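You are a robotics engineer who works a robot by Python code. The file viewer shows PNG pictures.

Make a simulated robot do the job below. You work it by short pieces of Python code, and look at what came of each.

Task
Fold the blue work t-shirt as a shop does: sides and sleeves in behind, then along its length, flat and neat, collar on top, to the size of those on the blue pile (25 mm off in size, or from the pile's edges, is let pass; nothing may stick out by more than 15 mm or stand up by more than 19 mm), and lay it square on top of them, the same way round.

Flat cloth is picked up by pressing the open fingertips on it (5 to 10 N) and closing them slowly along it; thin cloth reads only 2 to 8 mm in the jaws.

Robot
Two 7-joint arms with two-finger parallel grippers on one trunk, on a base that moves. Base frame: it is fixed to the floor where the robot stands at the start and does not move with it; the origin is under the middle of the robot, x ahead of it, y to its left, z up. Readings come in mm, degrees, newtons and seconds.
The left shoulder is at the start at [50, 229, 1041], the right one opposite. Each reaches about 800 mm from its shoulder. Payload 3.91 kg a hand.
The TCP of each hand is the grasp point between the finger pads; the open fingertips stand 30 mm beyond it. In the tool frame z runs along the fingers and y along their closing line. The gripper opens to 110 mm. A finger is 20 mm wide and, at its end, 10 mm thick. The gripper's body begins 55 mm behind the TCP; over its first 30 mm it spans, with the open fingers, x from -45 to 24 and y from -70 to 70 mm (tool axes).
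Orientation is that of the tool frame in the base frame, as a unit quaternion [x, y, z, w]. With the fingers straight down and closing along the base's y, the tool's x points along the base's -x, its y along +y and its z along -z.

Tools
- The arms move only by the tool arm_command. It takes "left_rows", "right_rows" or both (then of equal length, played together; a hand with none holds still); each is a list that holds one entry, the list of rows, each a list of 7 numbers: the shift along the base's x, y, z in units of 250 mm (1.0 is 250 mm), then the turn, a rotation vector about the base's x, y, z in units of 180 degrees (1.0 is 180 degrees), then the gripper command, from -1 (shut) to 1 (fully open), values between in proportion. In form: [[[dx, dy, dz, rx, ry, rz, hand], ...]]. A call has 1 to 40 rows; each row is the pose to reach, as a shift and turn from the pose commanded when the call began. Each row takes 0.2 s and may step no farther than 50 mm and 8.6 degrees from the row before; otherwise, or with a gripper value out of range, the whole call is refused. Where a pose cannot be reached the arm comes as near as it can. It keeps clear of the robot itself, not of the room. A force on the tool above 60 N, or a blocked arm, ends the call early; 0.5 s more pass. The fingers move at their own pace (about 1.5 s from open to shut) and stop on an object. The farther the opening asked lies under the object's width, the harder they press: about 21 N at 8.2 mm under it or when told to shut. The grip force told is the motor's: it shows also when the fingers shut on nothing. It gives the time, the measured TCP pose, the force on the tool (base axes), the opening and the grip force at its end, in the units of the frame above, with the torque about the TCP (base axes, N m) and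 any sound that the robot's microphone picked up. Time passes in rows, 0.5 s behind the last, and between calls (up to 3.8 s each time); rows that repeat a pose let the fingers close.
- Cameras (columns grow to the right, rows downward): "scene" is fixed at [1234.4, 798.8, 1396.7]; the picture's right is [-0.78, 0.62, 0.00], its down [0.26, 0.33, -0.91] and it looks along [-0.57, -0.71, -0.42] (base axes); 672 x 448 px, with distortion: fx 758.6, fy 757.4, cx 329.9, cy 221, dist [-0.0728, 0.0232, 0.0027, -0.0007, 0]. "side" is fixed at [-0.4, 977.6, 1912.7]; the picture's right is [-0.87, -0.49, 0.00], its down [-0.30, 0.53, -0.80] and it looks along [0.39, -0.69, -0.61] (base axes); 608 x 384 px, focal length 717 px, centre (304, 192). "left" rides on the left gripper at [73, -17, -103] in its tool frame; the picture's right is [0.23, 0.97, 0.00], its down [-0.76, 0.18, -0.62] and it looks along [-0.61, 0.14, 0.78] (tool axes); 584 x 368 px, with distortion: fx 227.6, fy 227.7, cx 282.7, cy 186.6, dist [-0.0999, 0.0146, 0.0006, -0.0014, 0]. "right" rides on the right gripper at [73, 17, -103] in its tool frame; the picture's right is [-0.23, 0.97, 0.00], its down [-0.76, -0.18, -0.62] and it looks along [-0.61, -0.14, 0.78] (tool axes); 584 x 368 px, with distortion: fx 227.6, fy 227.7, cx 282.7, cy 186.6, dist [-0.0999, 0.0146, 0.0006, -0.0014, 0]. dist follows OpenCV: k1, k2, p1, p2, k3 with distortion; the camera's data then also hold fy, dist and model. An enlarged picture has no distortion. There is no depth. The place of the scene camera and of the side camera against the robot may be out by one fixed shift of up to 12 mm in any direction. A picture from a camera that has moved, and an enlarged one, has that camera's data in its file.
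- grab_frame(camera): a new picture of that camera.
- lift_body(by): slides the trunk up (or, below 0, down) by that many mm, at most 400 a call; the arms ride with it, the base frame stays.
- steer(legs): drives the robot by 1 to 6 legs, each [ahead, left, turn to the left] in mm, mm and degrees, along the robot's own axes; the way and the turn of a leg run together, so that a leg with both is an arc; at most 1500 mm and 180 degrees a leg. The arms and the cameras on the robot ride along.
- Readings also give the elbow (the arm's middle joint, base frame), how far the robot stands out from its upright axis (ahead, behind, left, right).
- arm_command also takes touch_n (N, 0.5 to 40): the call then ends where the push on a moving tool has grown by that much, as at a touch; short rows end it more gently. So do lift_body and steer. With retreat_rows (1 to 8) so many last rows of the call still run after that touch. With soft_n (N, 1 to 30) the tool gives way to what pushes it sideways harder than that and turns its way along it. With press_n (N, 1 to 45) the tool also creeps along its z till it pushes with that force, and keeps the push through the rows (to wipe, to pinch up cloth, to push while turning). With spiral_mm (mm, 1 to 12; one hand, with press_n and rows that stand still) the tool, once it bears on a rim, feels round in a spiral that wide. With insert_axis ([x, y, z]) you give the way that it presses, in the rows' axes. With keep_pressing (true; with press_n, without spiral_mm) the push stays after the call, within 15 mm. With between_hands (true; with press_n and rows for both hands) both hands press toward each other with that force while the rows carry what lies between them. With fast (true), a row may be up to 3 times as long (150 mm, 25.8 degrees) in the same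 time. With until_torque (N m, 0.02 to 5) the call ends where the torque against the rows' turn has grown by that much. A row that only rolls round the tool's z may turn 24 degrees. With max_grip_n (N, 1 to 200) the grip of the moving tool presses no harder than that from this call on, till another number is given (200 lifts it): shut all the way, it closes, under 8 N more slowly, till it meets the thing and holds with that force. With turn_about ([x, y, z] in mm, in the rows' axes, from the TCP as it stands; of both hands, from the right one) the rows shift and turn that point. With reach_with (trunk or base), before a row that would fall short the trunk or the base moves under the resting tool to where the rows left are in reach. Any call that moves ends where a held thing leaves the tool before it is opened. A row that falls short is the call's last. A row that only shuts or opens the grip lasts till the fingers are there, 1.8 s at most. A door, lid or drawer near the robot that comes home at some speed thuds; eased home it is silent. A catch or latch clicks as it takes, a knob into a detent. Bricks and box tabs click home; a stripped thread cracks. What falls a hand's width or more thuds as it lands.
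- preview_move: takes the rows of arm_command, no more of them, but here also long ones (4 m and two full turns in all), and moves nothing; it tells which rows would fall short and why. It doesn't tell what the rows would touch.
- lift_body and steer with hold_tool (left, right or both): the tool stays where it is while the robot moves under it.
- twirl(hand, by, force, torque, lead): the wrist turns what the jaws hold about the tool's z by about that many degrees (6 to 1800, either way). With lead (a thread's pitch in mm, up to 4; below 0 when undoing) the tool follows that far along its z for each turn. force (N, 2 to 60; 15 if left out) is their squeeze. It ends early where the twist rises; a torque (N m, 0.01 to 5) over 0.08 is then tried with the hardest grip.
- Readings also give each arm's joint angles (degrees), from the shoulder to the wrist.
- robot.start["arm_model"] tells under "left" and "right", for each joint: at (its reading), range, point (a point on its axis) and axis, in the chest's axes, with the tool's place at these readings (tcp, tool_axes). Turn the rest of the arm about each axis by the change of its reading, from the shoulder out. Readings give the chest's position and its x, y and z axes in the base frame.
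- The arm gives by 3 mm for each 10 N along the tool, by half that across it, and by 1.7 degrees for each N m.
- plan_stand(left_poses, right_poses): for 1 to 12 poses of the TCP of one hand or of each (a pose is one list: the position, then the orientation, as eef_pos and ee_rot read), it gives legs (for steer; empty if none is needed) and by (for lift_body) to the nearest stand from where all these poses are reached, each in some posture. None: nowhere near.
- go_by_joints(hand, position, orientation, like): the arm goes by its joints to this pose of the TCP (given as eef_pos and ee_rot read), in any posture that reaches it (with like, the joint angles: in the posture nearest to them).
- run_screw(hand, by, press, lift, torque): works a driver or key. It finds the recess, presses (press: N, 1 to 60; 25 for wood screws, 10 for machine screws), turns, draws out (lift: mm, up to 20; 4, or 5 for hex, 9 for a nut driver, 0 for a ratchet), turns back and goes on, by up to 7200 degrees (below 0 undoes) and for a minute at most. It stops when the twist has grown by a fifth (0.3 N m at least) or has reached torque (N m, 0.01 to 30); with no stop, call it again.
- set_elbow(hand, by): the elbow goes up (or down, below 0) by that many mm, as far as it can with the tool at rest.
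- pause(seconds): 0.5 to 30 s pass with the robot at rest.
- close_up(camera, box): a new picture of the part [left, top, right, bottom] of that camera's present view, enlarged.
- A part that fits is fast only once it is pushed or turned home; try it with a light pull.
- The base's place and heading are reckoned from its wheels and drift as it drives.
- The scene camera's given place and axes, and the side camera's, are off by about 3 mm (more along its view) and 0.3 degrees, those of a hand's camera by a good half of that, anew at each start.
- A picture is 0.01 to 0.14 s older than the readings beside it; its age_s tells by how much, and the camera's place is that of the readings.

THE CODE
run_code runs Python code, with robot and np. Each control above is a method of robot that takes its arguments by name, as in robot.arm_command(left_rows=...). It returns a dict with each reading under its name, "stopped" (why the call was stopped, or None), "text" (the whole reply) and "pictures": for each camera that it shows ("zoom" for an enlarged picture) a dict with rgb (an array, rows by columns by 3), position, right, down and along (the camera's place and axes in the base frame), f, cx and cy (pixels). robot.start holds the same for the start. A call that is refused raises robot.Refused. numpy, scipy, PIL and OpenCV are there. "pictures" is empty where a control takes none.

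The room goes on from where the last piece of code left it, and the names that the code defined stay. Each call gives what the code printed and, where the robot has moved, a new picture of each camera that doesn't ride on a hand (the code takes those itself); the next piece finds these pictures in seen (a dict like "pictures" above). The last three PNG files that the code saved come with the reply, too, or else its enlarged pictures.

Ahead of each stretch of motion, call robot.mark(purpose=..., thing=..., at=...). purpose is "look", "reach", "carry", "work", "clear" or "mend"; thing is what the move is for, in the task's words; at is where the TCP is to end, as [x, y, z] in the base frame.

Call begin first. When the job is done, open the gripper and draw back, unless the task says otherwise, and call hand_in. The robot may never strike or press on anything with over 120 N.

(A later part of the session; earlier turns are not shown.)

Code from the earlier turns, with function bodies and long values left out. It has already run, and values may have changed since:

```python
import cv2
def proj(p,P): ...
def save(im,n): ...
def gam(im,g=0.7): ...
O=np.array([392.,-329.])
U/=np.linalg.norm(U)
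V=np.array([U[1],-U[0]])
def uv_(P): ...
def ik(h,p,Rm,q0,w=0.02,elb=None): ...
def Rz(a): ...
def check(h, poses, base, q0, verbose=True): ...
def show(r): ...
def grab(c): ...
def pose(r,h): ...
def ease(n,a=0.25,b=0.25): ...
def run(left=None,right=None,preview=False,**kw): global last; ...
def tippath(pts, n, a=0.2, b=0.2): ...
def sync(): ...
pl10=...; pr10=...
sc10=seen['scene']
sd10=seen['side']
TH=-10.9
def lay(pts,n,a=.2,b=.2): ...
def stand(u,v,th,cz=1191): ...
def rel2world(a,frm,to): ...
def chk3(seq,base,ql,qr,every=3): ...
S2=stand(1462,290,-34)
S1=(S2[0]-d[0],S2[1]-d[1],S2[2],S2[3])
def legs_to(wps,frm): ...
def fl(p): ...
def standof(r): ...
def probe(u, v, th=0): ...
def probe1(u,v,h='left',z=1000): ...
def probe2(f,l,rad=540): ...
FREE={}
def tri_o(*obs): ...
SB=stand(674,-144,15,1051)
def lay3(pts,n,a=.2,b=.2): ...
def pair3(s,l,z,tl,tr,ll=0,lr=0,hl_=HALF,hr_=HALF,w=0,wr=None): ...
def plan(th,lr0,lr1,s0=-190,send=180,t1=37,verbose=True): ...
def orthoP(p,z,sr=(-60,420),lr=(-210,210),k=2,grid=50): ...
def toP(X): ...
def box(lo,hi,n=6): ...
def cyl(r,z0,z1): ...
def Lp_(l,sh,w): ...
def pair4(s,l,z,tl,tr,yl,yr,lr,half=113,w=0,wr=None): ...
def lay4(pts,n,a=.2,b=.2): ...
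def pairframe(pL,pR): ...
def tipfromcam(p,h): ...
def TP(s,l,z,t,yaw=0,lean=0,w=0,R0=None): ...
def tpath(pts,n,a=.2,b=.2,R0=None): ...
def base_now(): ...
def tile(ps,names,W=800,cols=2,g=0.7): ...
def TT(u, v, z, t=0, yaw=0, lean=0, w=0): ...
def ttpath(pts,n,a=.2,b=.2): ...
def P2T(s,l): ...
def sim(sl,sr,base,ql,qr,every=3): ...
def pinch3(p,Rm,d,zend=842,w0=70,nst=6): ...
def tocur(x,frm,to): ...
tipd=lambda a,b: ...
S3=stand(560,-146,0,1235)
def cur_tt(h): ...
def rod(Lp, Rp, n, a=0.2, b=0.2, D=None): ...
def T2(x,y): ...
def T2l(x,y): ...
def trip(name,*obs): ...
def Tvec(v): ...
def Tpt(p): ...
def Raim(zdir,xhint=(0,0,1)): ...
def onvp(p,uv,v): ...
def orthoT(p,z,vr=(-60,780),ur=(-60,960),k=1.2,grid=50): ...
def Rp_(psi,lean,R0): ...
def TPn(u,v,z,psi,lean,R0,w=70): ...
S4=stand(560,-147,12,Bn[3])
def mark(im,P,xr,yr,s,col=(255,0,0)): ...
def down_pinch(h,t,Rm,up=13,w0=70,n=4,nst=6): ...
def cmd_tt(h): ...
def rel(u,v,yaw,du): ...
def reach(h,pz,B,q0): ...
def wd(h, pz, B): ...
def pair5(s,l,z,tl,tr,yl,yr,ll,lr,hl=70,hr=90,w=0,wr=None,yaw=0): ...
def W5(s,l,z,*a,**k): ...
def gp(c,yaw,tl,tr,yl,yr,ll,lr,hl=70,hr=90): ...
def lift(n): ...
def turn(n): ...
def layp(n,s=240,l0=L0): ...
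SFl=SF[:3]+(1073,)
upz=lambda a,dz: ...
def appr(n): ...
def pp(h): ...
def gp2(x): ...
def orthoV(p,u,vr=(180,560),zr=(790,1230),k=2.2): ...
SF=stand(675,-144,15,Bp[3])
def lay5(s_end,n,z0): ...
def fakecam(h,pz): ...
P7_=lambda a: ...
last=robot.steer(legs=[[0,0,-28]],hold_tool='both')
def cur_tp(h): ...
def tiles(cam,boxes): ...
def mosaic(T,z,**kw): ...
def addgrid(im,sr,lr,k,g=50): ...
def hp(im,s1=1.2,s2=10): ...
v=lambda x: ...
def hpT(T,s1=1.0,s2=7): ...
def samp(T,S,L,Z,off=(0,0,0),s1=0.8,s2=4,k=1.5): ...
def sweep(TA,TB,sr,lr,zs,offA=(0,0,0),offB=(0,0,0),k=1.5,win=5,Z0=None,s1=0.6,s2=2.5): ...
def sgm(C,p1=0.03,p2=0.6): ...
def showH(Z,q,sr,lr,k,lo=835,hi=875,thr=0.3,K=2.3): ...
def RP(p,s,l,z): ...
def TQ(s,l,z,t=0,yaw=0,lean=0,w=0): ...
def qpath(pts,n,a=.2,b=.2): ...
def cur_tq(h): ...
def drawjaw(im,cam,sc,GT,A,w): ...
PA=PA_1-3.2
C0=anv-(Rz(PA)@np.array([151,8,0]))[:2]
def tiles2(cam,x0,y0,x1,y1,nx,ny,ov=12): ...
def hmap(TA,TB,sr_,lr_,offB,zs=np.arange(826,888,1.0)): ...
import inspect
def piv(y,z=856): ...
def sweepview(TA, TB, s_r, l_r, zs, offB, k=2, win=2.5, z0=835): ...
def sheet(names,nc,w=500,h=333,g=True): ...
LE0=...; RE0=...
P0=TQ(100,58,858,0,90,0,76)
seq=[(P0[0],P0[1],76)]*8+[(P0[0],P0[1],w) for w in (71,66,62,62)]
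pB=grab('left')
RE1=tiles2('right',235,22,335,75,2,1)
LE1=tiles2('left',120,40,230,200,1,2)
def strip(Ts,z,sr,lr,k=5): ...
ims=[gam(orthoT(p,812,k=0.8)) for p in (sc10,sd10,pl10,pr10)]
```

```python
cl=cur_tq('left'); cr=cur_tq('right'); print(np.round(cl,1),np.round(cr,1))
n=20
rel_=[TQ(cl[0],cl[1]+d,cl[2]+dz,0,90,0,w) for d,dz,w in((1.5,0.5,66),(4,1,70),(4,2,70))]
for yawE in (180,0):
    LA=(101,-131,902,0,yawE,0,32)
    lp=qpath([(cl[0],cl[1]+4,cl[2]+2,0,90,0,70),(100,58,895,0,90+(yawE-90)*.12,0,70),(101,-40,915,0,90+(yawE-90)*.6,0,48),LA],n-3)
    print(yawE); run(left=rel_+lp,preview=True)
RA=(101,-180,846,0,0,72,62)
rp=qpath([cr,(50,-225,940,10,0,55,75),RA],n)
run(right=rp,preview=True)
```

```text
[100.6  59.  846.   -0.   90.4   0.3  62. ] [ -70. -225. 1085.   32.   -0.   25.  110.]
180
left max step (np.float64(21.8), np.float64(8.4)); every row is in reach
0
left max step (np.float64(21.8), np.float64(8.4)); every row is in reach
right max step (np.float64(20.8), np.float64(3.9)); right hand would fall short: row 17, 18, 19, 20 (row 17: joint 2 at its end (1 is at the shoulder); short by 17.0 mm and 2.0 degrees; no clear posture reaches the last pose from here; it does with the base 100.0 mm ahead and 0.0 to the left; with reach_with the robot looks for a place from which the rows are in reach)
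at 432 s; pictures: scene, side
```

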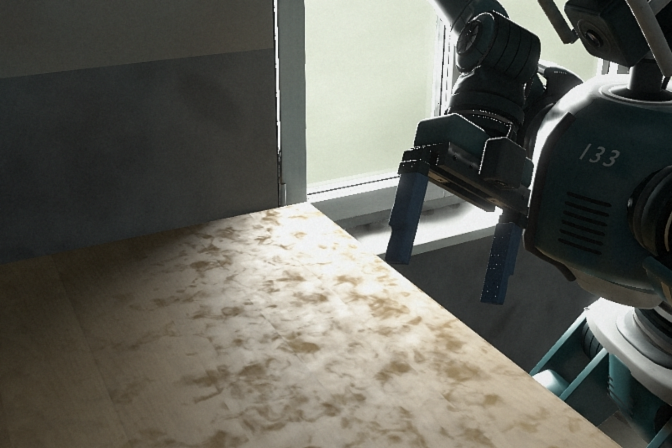

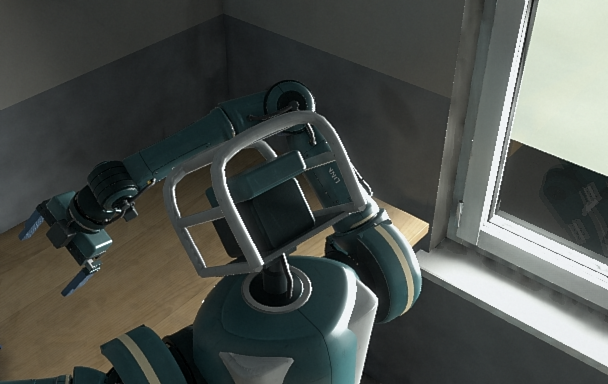

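```python
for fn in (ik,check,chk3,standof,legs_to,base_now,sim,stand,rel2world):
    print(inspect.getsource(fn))
print(FREE,SB,SF,SFl,S1,S2,S3,S4,TH)
print(robot.start['arm_model']['right'])
```

```text
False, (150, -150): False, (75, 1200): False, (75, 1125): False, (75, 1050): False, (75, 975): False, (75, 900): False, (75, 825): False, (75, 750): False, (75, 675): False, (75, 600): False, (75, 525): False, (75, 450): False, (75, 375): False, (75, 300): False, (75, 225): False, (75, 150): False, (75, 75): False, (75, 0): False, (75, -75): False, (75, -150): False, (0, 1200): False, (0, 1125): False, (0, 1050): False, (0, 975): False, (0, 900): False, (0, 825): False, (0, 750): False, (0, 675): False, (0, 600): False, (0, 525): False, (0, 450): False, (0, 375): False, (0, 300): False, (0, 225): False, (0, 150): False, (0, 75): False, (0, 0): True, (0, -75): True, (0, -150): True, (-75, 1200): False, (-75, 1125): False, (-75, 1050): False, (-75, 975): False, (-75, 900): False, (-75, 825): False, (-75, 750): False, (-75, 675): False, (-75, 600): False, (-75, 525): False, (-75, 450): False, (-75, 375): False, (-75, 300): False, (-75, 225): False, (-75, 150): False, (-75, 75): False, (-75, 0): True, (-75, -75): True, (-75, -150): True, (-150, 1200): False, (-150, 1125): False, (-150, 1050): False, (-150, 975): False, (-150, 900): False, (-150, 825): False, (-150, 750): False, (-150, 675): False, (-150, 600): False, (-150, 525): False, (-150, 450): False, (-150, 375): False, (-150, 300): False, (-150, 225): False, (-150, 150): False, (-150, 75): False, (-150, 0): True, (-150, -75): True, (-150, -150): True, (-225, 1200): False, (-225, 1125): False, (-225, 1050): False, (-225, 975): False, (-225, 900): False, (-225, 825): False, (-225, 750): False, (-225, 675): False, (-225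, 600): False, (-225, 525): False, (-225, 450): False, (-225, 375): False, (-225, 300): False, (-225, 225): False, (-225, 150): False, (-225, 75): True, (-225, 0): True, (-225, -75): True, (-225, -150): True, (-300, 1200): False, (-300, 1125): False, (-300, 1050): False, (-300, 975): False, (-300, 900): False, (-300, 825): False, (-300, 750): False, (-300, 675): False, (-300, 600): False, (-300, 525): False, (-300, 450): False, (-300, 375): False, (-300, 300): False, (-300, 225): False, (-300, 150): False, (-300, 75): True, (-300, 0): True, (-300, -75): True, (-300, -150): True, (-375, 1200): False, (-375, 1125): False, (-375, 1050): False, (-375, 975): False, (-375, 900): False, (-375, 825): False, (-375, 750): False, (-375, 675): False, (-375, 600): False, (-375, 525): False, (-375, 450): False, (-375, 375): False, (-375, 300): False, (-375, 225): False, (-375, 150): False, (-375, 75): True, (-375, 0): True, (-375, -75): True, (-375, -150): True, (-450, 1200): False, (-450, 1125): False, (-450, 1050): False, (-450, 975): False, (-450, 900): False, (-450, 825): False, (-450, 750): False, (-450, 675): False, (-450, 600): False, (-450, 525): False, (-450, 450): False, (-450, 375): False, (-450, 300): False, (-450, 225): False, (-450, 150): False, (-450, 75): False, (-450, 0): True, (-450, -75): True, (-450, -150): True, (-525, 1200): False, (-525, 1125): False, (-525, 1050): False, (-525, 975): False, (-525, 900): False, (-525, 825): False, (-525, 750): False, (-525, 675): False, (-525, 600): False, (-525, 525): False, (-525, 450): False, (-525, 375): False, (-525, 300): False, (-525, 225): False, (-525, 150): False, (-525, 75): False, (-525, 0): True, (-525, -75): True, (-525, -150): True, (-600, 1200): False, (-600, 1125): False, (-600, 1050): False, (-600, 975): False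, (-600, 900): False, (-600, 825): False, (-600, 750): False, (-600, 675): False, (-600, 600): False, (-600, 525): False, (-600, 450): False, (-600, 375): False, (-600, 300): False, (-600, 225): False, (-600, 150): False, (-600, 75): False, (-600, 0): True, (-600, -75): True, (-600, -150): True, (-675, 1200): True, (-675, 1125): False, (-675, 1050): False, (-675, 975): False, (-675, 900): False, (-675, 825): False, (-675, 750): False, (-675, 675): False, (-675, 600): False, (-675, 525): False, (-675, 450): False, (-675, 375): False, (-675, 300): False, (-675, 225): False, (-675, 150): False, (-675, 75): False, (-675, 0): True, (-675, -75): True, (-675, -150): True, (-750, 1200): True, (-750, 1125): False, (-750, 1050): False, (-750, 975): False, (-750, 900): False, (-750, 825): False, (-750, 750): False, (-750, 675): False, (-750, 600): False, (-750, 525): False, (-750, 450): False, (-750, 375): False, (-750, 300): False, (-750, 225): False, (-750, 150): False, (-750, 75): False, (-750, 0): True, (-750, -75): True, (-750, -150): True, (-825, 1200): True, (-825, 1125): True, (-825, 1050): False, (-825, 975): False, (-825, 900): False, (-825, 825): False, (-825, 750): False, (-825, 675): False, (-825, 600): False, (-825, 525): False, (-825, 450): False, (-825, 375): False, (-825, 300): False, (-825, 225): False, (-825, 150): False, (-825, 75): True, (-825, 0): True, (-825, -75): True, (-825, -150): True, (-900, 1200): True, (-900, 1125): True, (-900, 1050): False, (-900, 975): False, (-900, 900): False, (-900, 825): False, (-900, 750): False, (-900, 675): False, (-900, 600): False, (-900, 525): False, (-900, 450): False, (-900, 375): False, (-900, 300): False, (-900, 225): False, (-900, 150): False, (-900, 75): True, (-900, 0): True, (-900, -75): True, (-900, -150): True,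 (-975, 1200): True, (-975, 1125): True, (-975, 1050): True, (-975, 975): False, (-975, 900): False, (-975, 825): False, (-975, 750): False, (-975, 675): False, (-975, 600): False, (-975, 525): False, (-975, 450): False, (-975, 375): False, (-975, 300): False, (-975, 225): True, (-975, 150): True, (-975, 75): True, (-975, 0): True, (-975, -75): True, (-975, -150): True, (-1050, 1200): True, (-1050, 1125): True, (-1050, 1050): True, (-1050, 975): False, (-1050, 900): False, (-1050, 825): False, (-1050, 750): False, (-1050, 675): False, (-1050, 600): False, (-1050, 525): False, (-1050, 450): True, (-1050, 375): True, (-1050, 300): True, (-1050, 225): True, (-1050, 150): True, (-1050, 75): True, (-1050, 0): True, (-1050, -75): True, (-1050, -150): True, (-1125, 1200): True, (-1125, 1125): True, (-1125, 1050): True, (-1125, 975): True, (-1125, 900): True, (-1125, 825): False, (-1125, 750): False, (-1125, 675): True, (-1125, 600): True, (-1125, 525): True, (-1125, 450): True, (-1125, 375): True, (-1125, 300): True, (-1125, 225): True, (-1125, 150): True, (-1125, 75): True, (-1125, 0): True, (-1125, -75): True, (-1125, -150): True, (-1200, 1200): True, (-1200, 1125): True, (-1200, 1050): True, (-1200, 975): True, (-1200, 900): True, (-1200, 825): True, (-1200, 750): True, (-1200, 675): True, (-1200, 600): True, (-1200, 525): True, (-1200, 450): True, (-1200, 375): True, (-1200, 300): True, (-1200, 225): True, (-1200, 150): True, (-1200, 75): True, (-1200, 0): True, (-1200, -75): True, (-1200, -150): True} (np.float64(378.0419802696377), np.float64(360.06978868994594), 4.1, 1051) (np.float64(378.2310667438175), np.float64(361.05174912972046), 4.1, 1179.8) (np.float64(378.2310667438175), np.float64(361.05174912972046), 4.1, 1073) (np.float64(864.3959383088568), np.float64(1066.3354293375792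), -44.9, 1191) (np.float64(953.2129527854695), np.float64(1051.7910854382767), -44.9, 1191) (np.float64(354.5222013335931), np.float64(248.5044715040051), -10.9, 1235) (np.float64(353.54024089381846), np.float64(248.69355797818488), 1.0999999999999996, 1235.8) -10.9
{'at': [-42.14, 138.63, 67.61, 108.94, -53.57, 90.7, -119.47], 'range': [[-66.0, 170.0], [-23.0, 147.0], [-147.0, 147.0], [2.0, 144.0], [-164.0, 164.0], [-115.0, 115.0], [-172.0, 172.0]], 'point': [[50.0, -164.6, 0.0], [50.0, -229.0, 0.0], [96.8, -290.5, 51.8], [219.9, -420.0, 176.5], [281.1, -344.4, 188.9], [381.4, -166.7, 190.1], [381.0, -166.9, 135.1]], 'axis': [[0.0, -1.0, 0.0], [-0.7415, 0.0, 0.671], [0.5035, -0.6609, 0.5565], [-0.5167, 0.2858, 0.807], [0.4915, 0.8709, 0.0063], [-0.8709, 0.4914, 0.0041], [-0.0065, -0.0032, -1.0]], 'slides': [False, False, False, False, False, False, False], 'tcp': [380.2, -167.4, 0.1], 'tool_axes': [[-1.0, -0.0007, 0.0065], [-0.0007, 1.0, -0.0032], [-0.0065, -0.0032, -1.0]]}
at 432 s; pictures: none, as the robot has not moved
```

```python
print(base_now())
```

```text
(377.7, 359.8, -24.3, 1072.8)
at 432 s; pictures: none, as the robot has not moved
```

```python
qr0=np.array(last['right_joint angles']); ql0=np.array(last['left_joint angles'])
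def ikb(h,P,base,q0):
    Rb=Rz(base[2]); c=np.array([base[0],base[1],base[3]])
    q,e,rr,A=ik(h,Rb.T@(P[0]-c),Rb.T@P[1],q0); return q,e+rr,uv_(Rb@A[3]+c).round(),np.linalg.norm(A[5]-A[1])
for hd in(-24.3,-18,-12,-6,0):
    b=(378,360,hd,1073)
    for ln in (72,60,50):
        q,e,el,d=ikb('right',TQ(101,-144,842,0,0,ln,62),b,np.array([100,-10,-80,50,-80,70,136.]))
        print(hd,'R lean',ln,q.round(),'e%.1f'%e,el,round(d))
    for yw,ln in((180,0),(0,-10)):
        q,e,el,d=ikb('left',TQ(101,-134,850,0,yw,ln,32),b,ql0+np.r_[0,0,0,0,0,0,(yw-90)])
        print(hd,'   L',yw,q.round(),'e%.1f'%e,el,round(d))
```

```text
-24.3 R lean 72 [ 72. -22. -90.  24. -27.  45.  89.] e41.0 [512. 141. 987.] 605
-24.3 R lean 60 [ 76. -22. -90.  28. -43.  44. 104.] e42.7 [ 510.  146. 1004.] 602
-24.3 R lean 50 [ 79. -22. -90.  31. -56.  45. 116.] e49.0 [ 510.  149. 1018.] 598
-24.3    L 180 [ 107.   51. -118.   80.  -77.   78.  126.] e0.0 [1062.  207. 1127.] 494
-24.3    L 0 [ 106.   56. -116.   79.  -70.   75.  -61.] e0.0 [1081.  195. 1117.] 498
-18 R lean 72 [ 73. -22. -88.  13. -25.  52.  86.] e18.0 [544. 158. 990.] 611
-18 R lean 60 [ 77. -22. -89.  17. -39.  51. 100.] e18.0 [ 543.  163. 1009.] 609
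-18 R lean 50 [ 80. -22. -90.  21. -52.  52. 112.] e23.1 [ 543.  166. 1023.] 607
-18    L 180 [ 104.   40. -116.   72.  -74.   78.  123.] e0.0 [1049.  198. 1126.] 517
-18    L 0 [ 103.   44. -113.   71.  -68.   75.  -64.] e0.0 [1068.  188. 1116.] 520
-12 R lean 72 [ 70. -20. -55.   9. -57.  59.  86.] e0.4 [559. 177. 987.] 611
-12 R lean 60 [ 74. -19. -64.  15. -65.  58. 101.] e0.1 [ 556.  182. 1001.] 610
-12 R lean 50 [ 79. -22. -80.  10. -58.  59. 108.] e2.7 [ 576.  179. 1025.] 611
-12    L 180 [ 102.   29. -114.   63.  -72.   79.  119.] e0.0 [1032.  188. 1122.] 541
-12    L 0 [ 100.   33. -111.   62.  -66.   76.  -67.] e0.0 [1052.  180. 1111.] 543
-6 R lean 72 [ 62.  -2. -57.  39. -64.  50. 101.] e0.0 [502. 201. 939.] 589
-6 R lean 60 [ 69.  -2. -67.  40. -69.  51. 115.] e0.0 [503. 214. 971.] 587
-6 R lean 50 [ 75.  -5. -73.  37. -73.  55. 123.] e0.0 [520. 219. 999.] 591
-6    L 180 [  99.   18. -112.   52.  -71.   80.  114.] e0.0 [1010.  176. 1113.] 565
-6    L 0 [  97.   22. -109.   51.  -65.   79.  -71.] e0.0 [1029.  170. 1103.] 567
0 R lean 72 [ 59.   9. -57.  52. -65.  46. 108.] e0.0 [476. 220. 923.] 565
0 R lean 60 [ 67.  10. -68.  54. -71.  47. 123.] e0.0 [477. 238. 961.] 563
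0 R lean 50 [ 74.   8. -75.  51. -75.  51. 132.] e0.0 [492. 247. 993.] 567
0    L 180 [  96.    5. -111.   38.  -70.   83.  107.] e0.0 [ 977.  163. 1100.] 590
0    L 0 [  95.    9. -107.   37.  -65.   82.  -78.] e0.0 [ 995.  159. 1092.] 592
at 432 s; pictures: none, as the robot has not moved
```

```python
n=21
LA=(101,-128,912,0,180,0,32)
lp=rel_+qpath([(cl[0],cl[1]+4,cl[2]+2,0,90,0,70),(100,58,897,0,101,0,70),(101,-40,920,0,144,0,48),LA],n-3)
RM=(50,-265,935,6,0,60,62)
rp=qpath([cr,(0,-255,1010,19,0,43,80),RM],n)
t=run(left=lp,right=rp,preview=True)
sim(lp,rp,base_now(),ql0,qr0,every=7)
for hd in(-18,-12,-6):
    q,e,el,d=ikb('right',TQ(*RM),(378,360,hd,1073),np.array([100,-10,-80,50,-80,70,136.])); print(hd,q.round(),e,el)
if 'short' not in t:
    robot.mark(purpose='mend',thing='blue work t-shirt, right edge at the shoulder',at=[float(x) for x in TQ(*LA)[0]])
    r=run(left=lp,right=rp)
    pl=grab('left'); pr=grab('right')
    save(np.vstack([cv2.resize(gam(p['rgb']),None,fx=2,fy=2,interpolation=cv2.INTER_CUBIC) for p in (pl,pr)]),'a.png')
```

```text
left max step (np.float64(20.5), np.float64(7.8)); right max step (np.float64(13.0), np.float64(2.8)); every row is in reach
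 6 L [1090.  457.  919.] [ 112.   65. -119.   63.  -78.   87.   14.] e0 el [1117.  158. 1121.] | R [ 774.  304. 1069.] [ 128.   -1. -106.   88.  -62.   38.  156.] e0 el [ 405.   99. 1257.] gap 331
13 L [988. 455. 950.] [ 117.   59. -119.   74.  -75.   88.   78.] e0 el [1096.  174. 1144.] | R [ 751.  359. 1003.] [103.   4. -98.  77. -54.  39. 132.] e0 el [ 366.  146. 1138.] gap 255
20 L [902. 452. 942.] [ 116.   51. -120.   78.  -72.   84.  124.] e0 el [1062.  198. 1156.] | R [741. 393. 950.] [ 86.   2. -89.  62. -46.  46. 114.] e0 el [ 375.  154. 1052.] gap 171
-18 [ 74.  10. -70.  71. -72.  53. 128.] 0.006508868906488379 [366. 169. 996.]
-12 [ 74.  20. -70.  79. -73.  50. 132.] 0.008479553305976465 [349. 187. 996.]
-6 [ 73.  30. -71.  87. -74.  47. 136.] 0.010235561165628675 [335. 204. 999.]
left max step (np.float64(20.5), np.float64(7.8)); right max step (np.float64(13.0), np.float64(2.8)); 
time 437.1 | stopped None | left_eef_pos [1005.7, 471.4, 937.6] | right_eef_pos [917.5, 324.2, 950.3] | left_contact_force [0.0, 0.7, -0.3] | right_contact_force [-0.4, -0.9, -0.6] | left_grip_width 32.8 | right_grip_width 63.7 | left_finger_force 0.0 | right_finger_force 0.2 | left_joint angles [116.0, 50.8, -120.7, 79.3, -72.4, 83.2, 124.3] | right_joint angles [86.7, 2.6, -89.7, 62.3, -45.4, 46.2, 114.3] | robot x, y, heading [378.0, 363.5, -24.3] | chest position [378.7, 360.0, 1072.2] | 
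elbows uv [1064.5  198.3 1154.8] [ 374.   155.1 1054.1]
  + left joints allow a turn about the tool's z of [290.0, -50.0]
  + right joints allow a turn about the tool's z of [100.0, -290.0]
  + stops so far 3
at 437 s; pictures: scene, side, a.png
```

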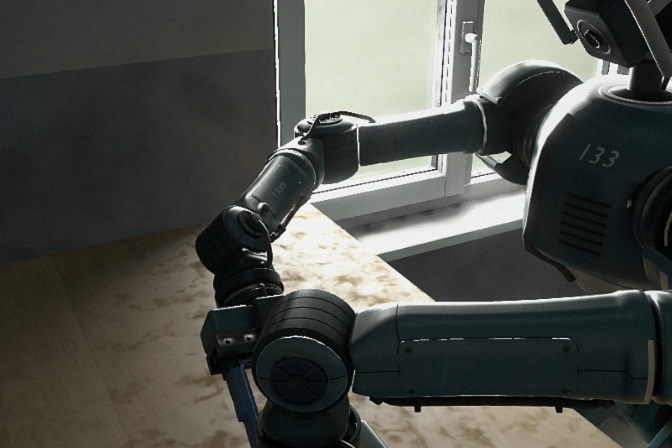

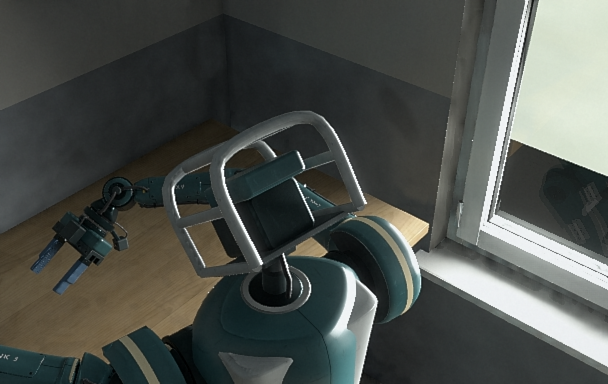

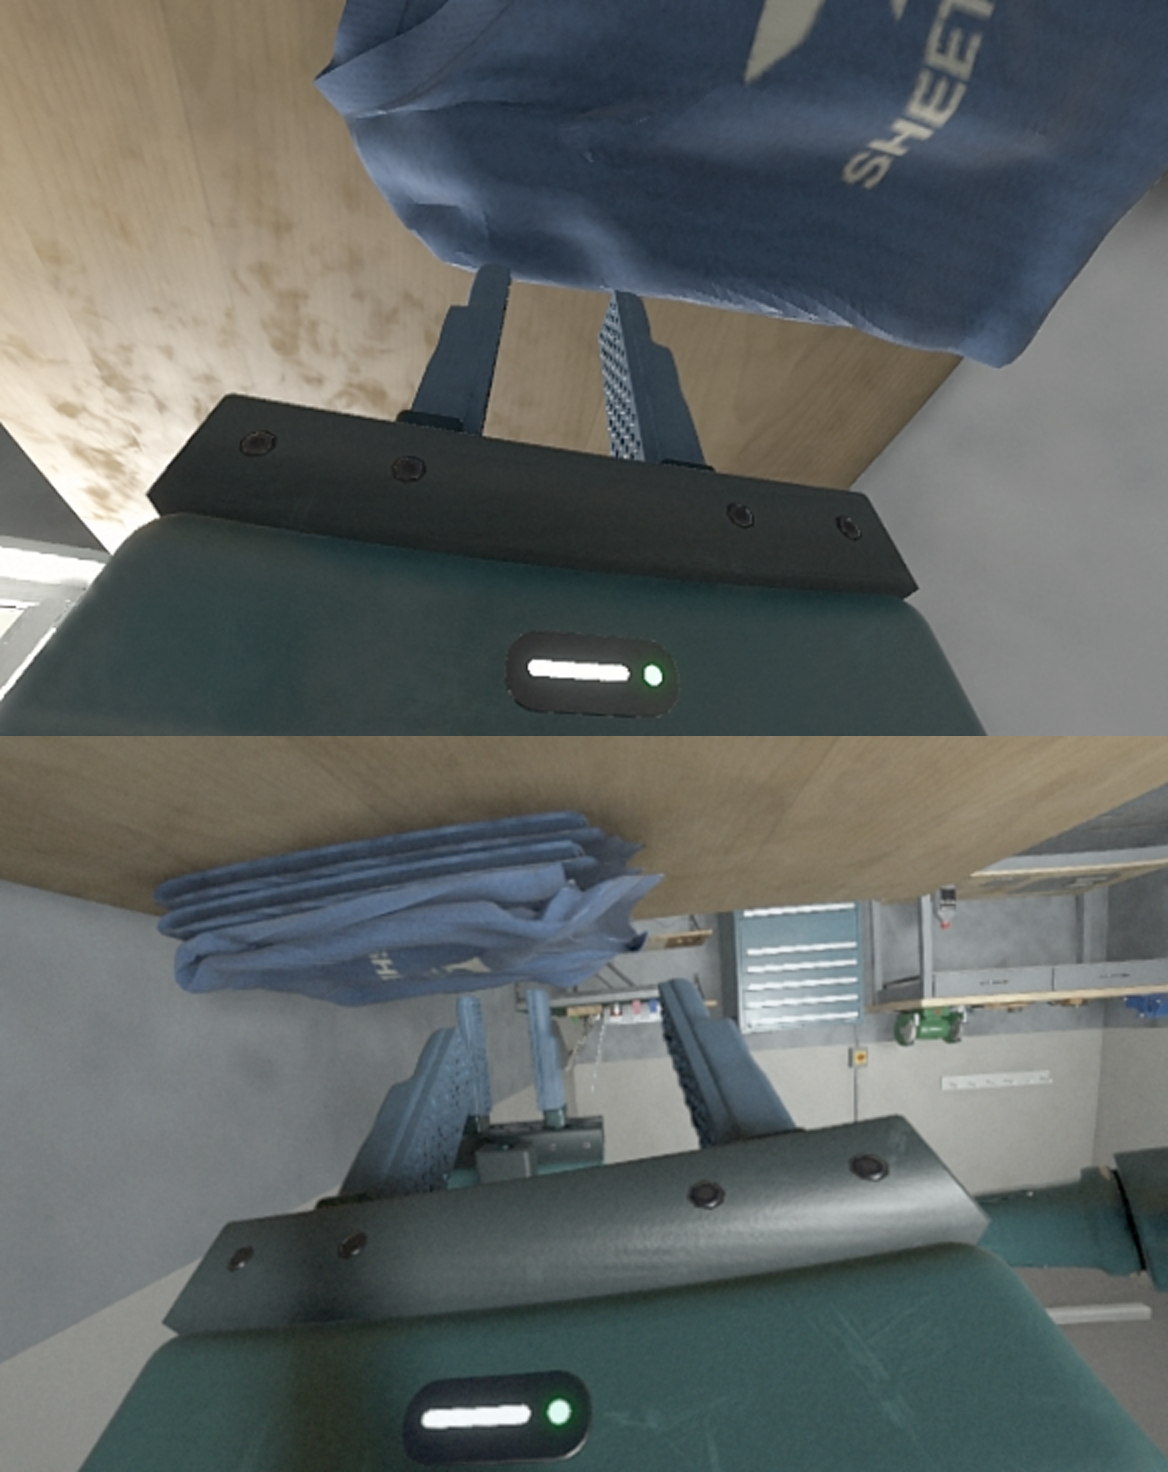

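```python
print(toP(pr['position']))
TS0=tiles2('right',80,35,335,140,3,2)
def sideview(T,l,sr=(-20,380),zr=(795,900),k=4):
    S,Zz=np.meshgrid(np.arange(sr[0],sr[1],1/k),np.arange(zr[1],zr[0],-1/k))
    P=np.c_[S.ravel(),np.full(S.size,l),Zz.ravel()]@Rz(PA).T+np.r_[C0,0]
    out=np.zeros(S.shape+(3,),'u1')
    for p in T:
        q=proj(p,P); H,W=p['rgb'].shape[:2]; x=q[:,0].reshape(S.shape).astype('f4'); y=q[:,1].reshape(S.shape).astype('f4')
        m=(x>2)&(x<W-3)&(y>2)&(y<H-3); out[m]=cv2.remap(p['rgb'],x,y,cv2.INTER_CUBIC)[m]
    out=np.ascontiguousarray(gam(out)); ov=out.copy()
    for z in range(int(zr[0]//10*10+10),zr[1],10):
        r_=int((zr[1]-z)*k); cv2.line(ov,(0,r_),(out.shape[1],r_),(255,255,0),1); [cv2.putText(i_,str(z),(2,r_-2),0,0.4,(255,255,0),1) for i_ in(out,ov)]
    for s in range(int(sr[0]//20*20+20),sr[1],20):
        c=int((s-sr[0])*k); cv2.line(ov,(c,0),(c,out.shape[0]),(255,255,0),1); [cv2.putText(i_,str(s),(c+2,12),0,0.4,(255,255,0),1) for i_ in(out,ov)]
    return cv2.addWeighted(out,0.75,ov,0.25,0)
save(sideview(TS0,-145,zr=(795,915)),'a.png')
```

```text
[  32.5 -416.6  938. ]
at 437 s; pictures: a.png
```

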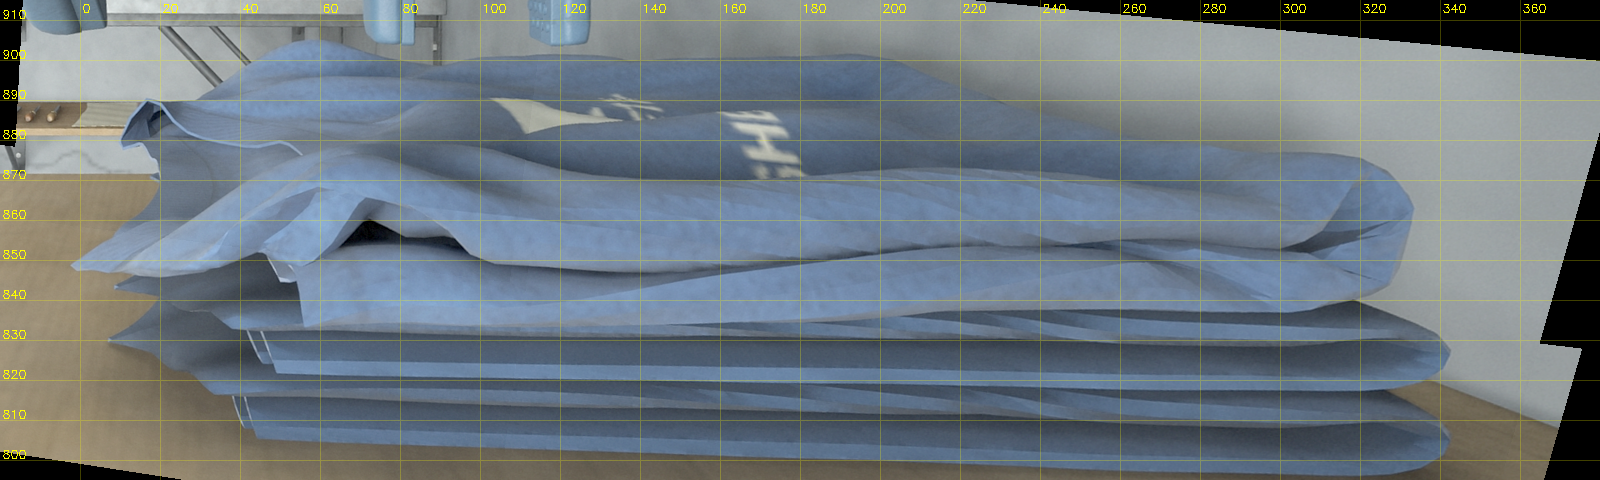

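```python
robot.mark(purpose='mend',thing='blue work t-shirt, bring its right edge into reach of both hands',at=[float(x) for x in TQ(*RM)[0]])
r=robot.steer(legs=[[0,0,18]],hold_tool='both'); last=r; show(r)
```

```text
time 440.3 | stopped None | left_eef_pos [1005.4, 473.3, 937.2] | right_eef_pos [918.8, 325.9, 950.3] | left_contact_force [-0.5, 0.7, -0.6] | right_contact_force [0.0, -0.8, -0.7] | left_grip_width 32.8 | right_grip_width 63.7 | left_finger_force 0.0 | right_finger_force 0.0 | left_joint angles [105.3, 18.9, -112.6, 52.5, -68.0, 85.0, 113.1] | right_joint angles [90.5, 31.4, -95.6, 86.8, -49.3, 33.7, 125.2] | robot x, y, heading [380.1, 357.7, -6.0] | chest position [378.7, 359.9, 1072.2] | 
elbows uv [1013.4  169.4 1144.1] [ 329.1  212.4 1073.1]
  + stops so far 3
at 440 s; pictures: scene, side
```

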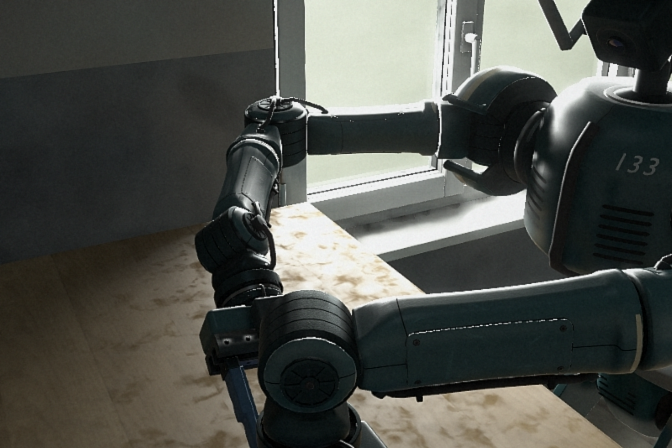

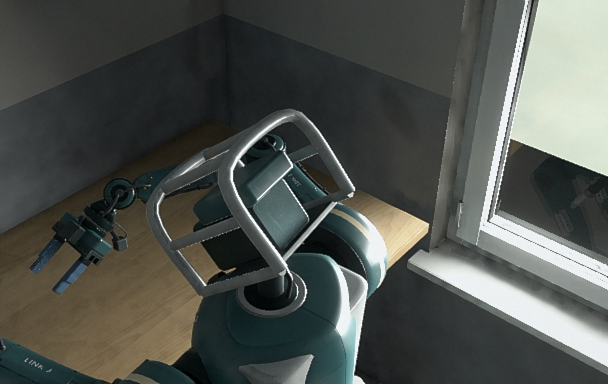

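```python
sync(); cl=cur_tq('left'); cr=cur_tq('right'); print(np.round(cl,1),np.round(cr,1))
TS1=tiles2('right',80,35,335,140,3,2)
save(np.vstack([sideview(TS0,-145,zr=(795,915)),sideview(TS1,-145,zr=(795,915))]),'a.png')
pl1_=grab('left')
sr=(-20,260); lr=(-190,-20)
save(np.hstack([addgrid(gam(orthoP(p,860,sr=sr,lr=lr,k=3,grid=0)),sr,lr,3,g=20) for p in (pl,pl1_)]),'b.png')
RA=(100,-190,852,0,180,73,62)
e=ease(12,.25,.25)
path=tippath([cr,(78,-240,905,3,0,67,62),RA],12)
path[:,4]=cr[4]+(180-cr[4])*np.clip(ease(12,.2,.2)*1.12,0,1)
rp=[TQ(*x) for x in path]
run(right=rp,preview=True)
for P in rp:
    cam=P[0]+P[1]@np.array([73,17,-103.]); body=min((P[0]+P[1]@np.array([x,y,z]))[2] for x in(-45,24) for y in(-70,70) for z in(-55,-85))
    print(np.round(toP(P[0]+30*P[1][:,2])),'cam',np.round(toP(cam)),'body low',round(body))
sim(None,rp,base_now(),np.array(last['left_joint angles']),np.array(last['right_joint angles']),every=4)
```

```text
[ 100.3 -126.5  907.2    0.6 -179.8   -0.    32. ] [  50.3 -263.6  935.3    5.7    0.6   59.8   62. ]
right max step (np.float64(13.6), np.float64(20.3)); every row is in reach
[  52. -262.  934.] cam [  41. -415.  934.] body low 943
[  58. -259.  929.] cam [  64. -411.  927.] body low 925
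[  66. -253.  921.] cam [  98. -402.  921.] body low 899
[  73. -246.  912.] cam [ 127. -389.  923.] body low 880
[  79. -239.  904.] cam [ 146. -373.  932.] body low 870
[  84. -232.  895.] cam [ 157. -356.  945.] body low 853
[  88. -224.  887.] cam [ 157. -340.  958.] body low 838
[  92. -216.  878.] cam [ 148. -326.  968.] body low 832
[  96. -207.  869.] cam [ 132. -313.  973.] body low 836
[  98. -198.  860.] cam [ 115. -303.  969.] body low 842
[ 100. -192.  854.] cam [ 117. -298.  963.] body low 836
[ 100. -190.  852.] cam [ 117. -296.  961.] body low 834
 3 L [904. 451. 937.] [ 105.   19. -113.   52.  -68.   85.  113.] e0 el [1014.  169. 1144.] | R [758. 417. 925.] [ 75.  26. -79.  77. -55.  41.  61.] e0 el [ 355.  213. 1002.] gap 151
 7 L [904. 451. 937.] [ 105.   19. -113.   52.  -68.   85.  113.] e0 el [1014.  169. 1144.] | R [787. 438. 888.] [ 63.  15. -63.  62. -62.  48. -30.] e0 el [409. 205. 942.] gap 128
11 L [904. 451. 937.] [ 105.   19. -113.   52.  -68.   85.  113.] e0 el [1014.  169. 1144.] | R [812. 447. 861.] [ 60.   7. -57.  51. -64.  51. -74.] e0 el [451. 200. 925.] gap 120
at 440 s; pictures: scene, side, a.png, b.png
```

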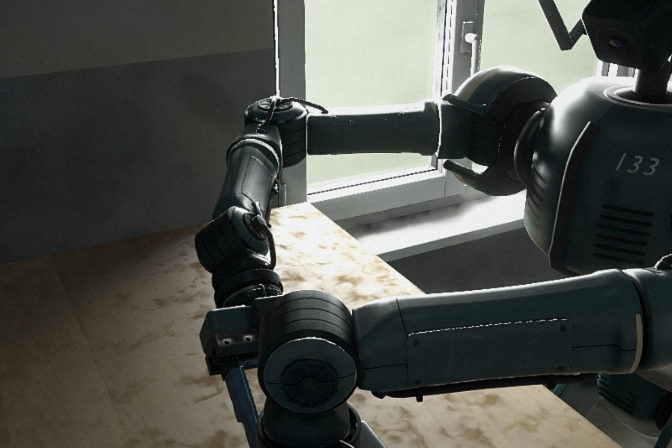

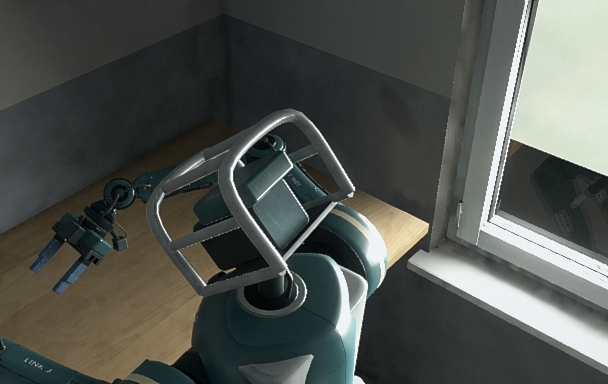

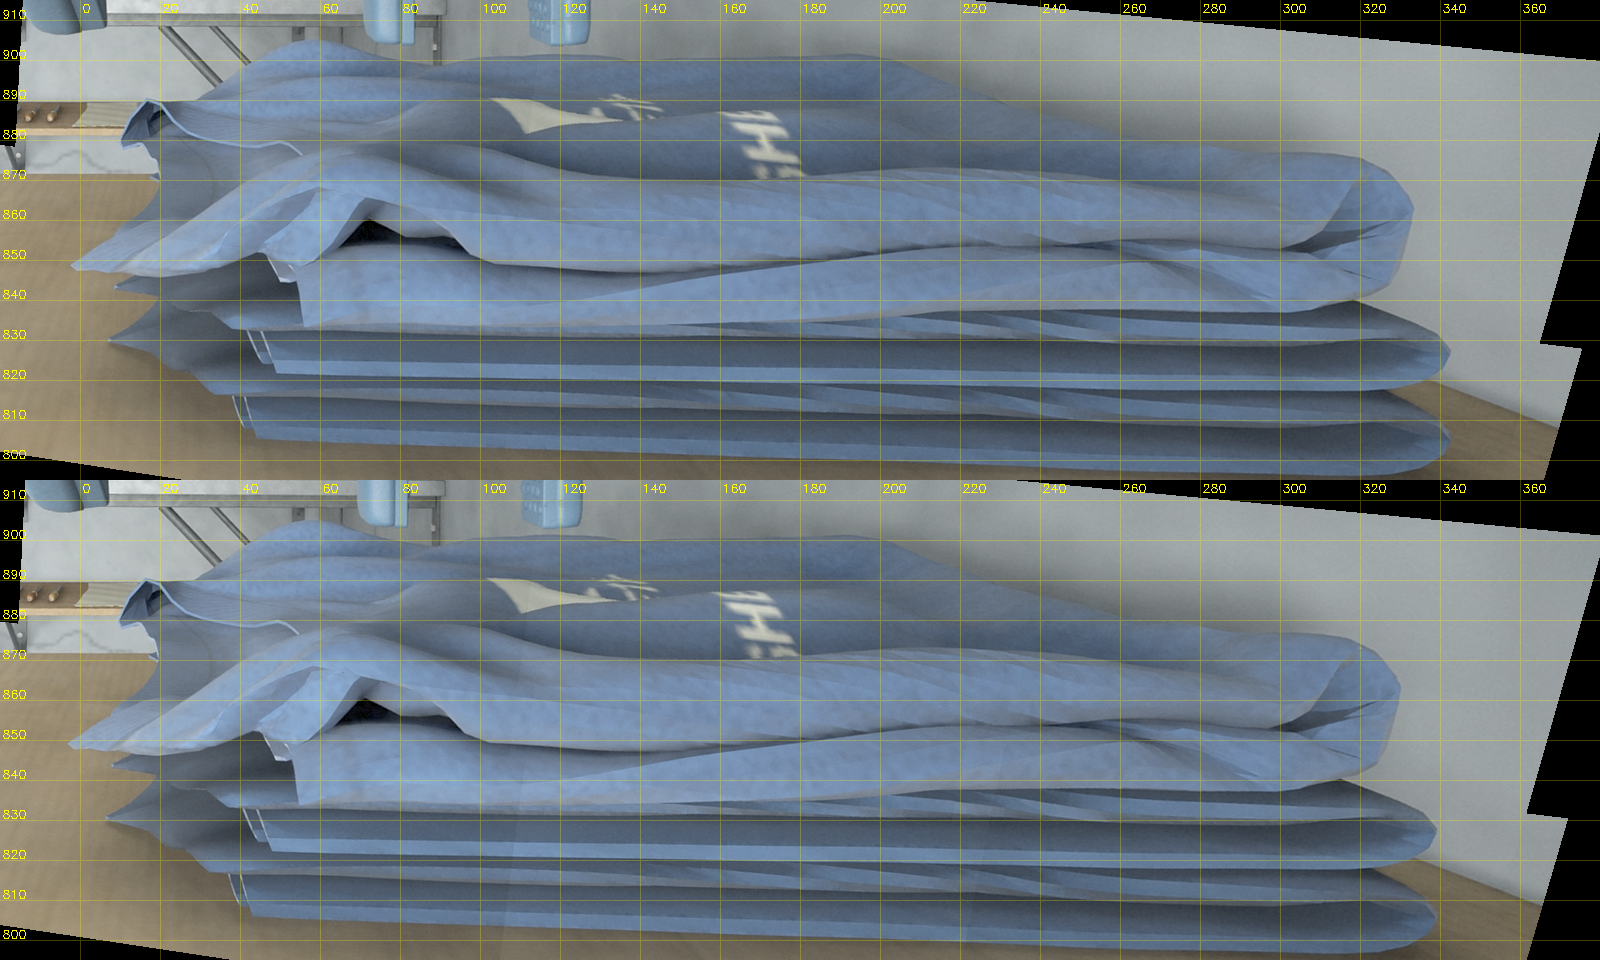

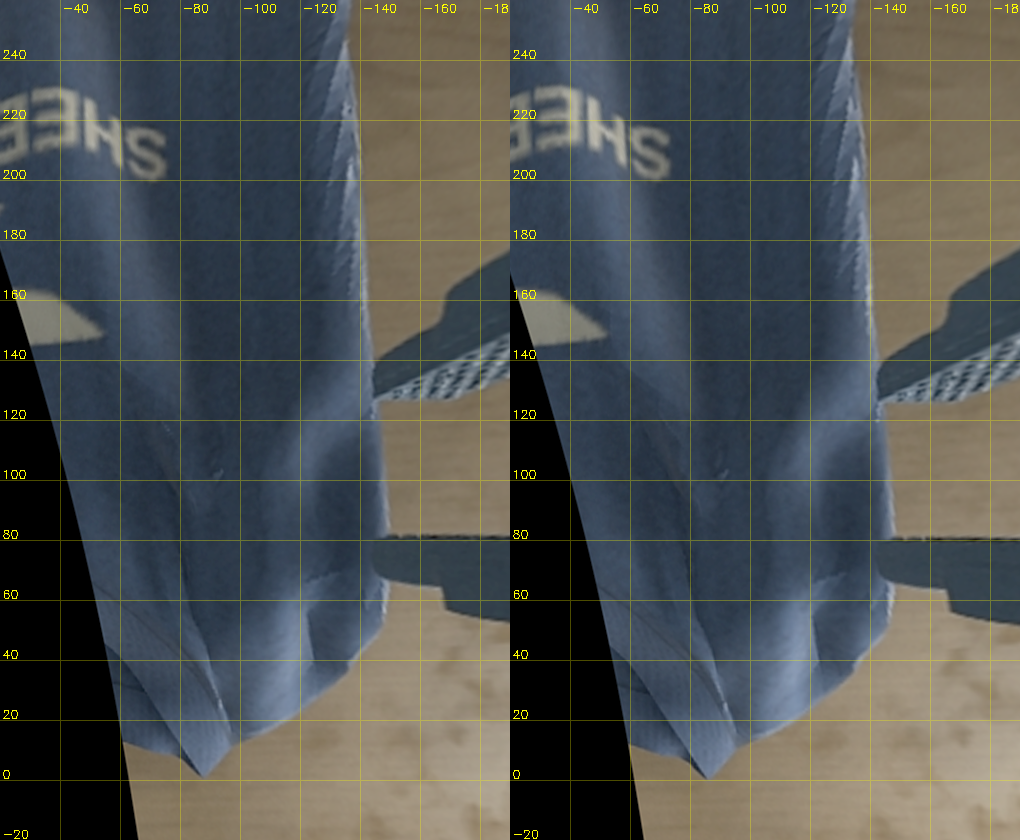

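```python
robot.mark(purpose='mend',thing='blue work t-shirt, right edge of the hem',at=[float(x) for x in TQ(*RA)[0]])
r=run(right=rp,fast=True)
pr=grab('right'); print(toP(pr['position']), np.round(cur_tq('right'),1), np.round(toP(pose(r,'right')[0]+30*pose(r,'right')[1][:,2]),1))
TF0=tiles2('right',130,50,420,200,3,2)
save(cv2.resize(gam(pr['rgb']),None,fx=2.5,fy=2.5,interpolation=cv2.INTER_CUBIC),'a.png')
sr=(0,200); lr=(-200,-90)
save(strip([TF0],835,sr,lr,7),'b.png')
```

```text
right max step (np.float64(13.6), np.float64(20.3)); 
time 442.9 | stopped None | left_eef_pos [1005.4, 473.4, 937.2] | right_eef_pos [984.2, 383.8, 860.6] | left_contact_force [-0.4, 0.7, -0.6] | right_contact_force [0.1, -0.9, -0.8] | left_grip_width 32.8 | right_grip_width 63.7 | left_finger_force 0.0 | right_finger_force 0.1 | left_joint angles [105.3, 18.9, -112.7, 52.6, -68.0, 85.0, 113.2] | right_joint angles [59.2, 6.9, -55.4, 51.3, -65.3, 51.7, -74.0] | robot x, y, heading [380.1, 357.7, -6.0] | chest position [378.7, 360.0, 1072.2] | 
elbows uv [1013.4  169.4 1144.1] [452.8 197.9 922.9]
  + right joints allow a turn about the tool's z of [290.0, -100.0]
  + stops so far 3
[ 116.8 -295.1  959.9] [ 100. -190.  852.   -0.  180.   73.   62.] [  99.4 -189.8  851.8]
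at 443 s; pictures: scene, side, a.png, b.png
```

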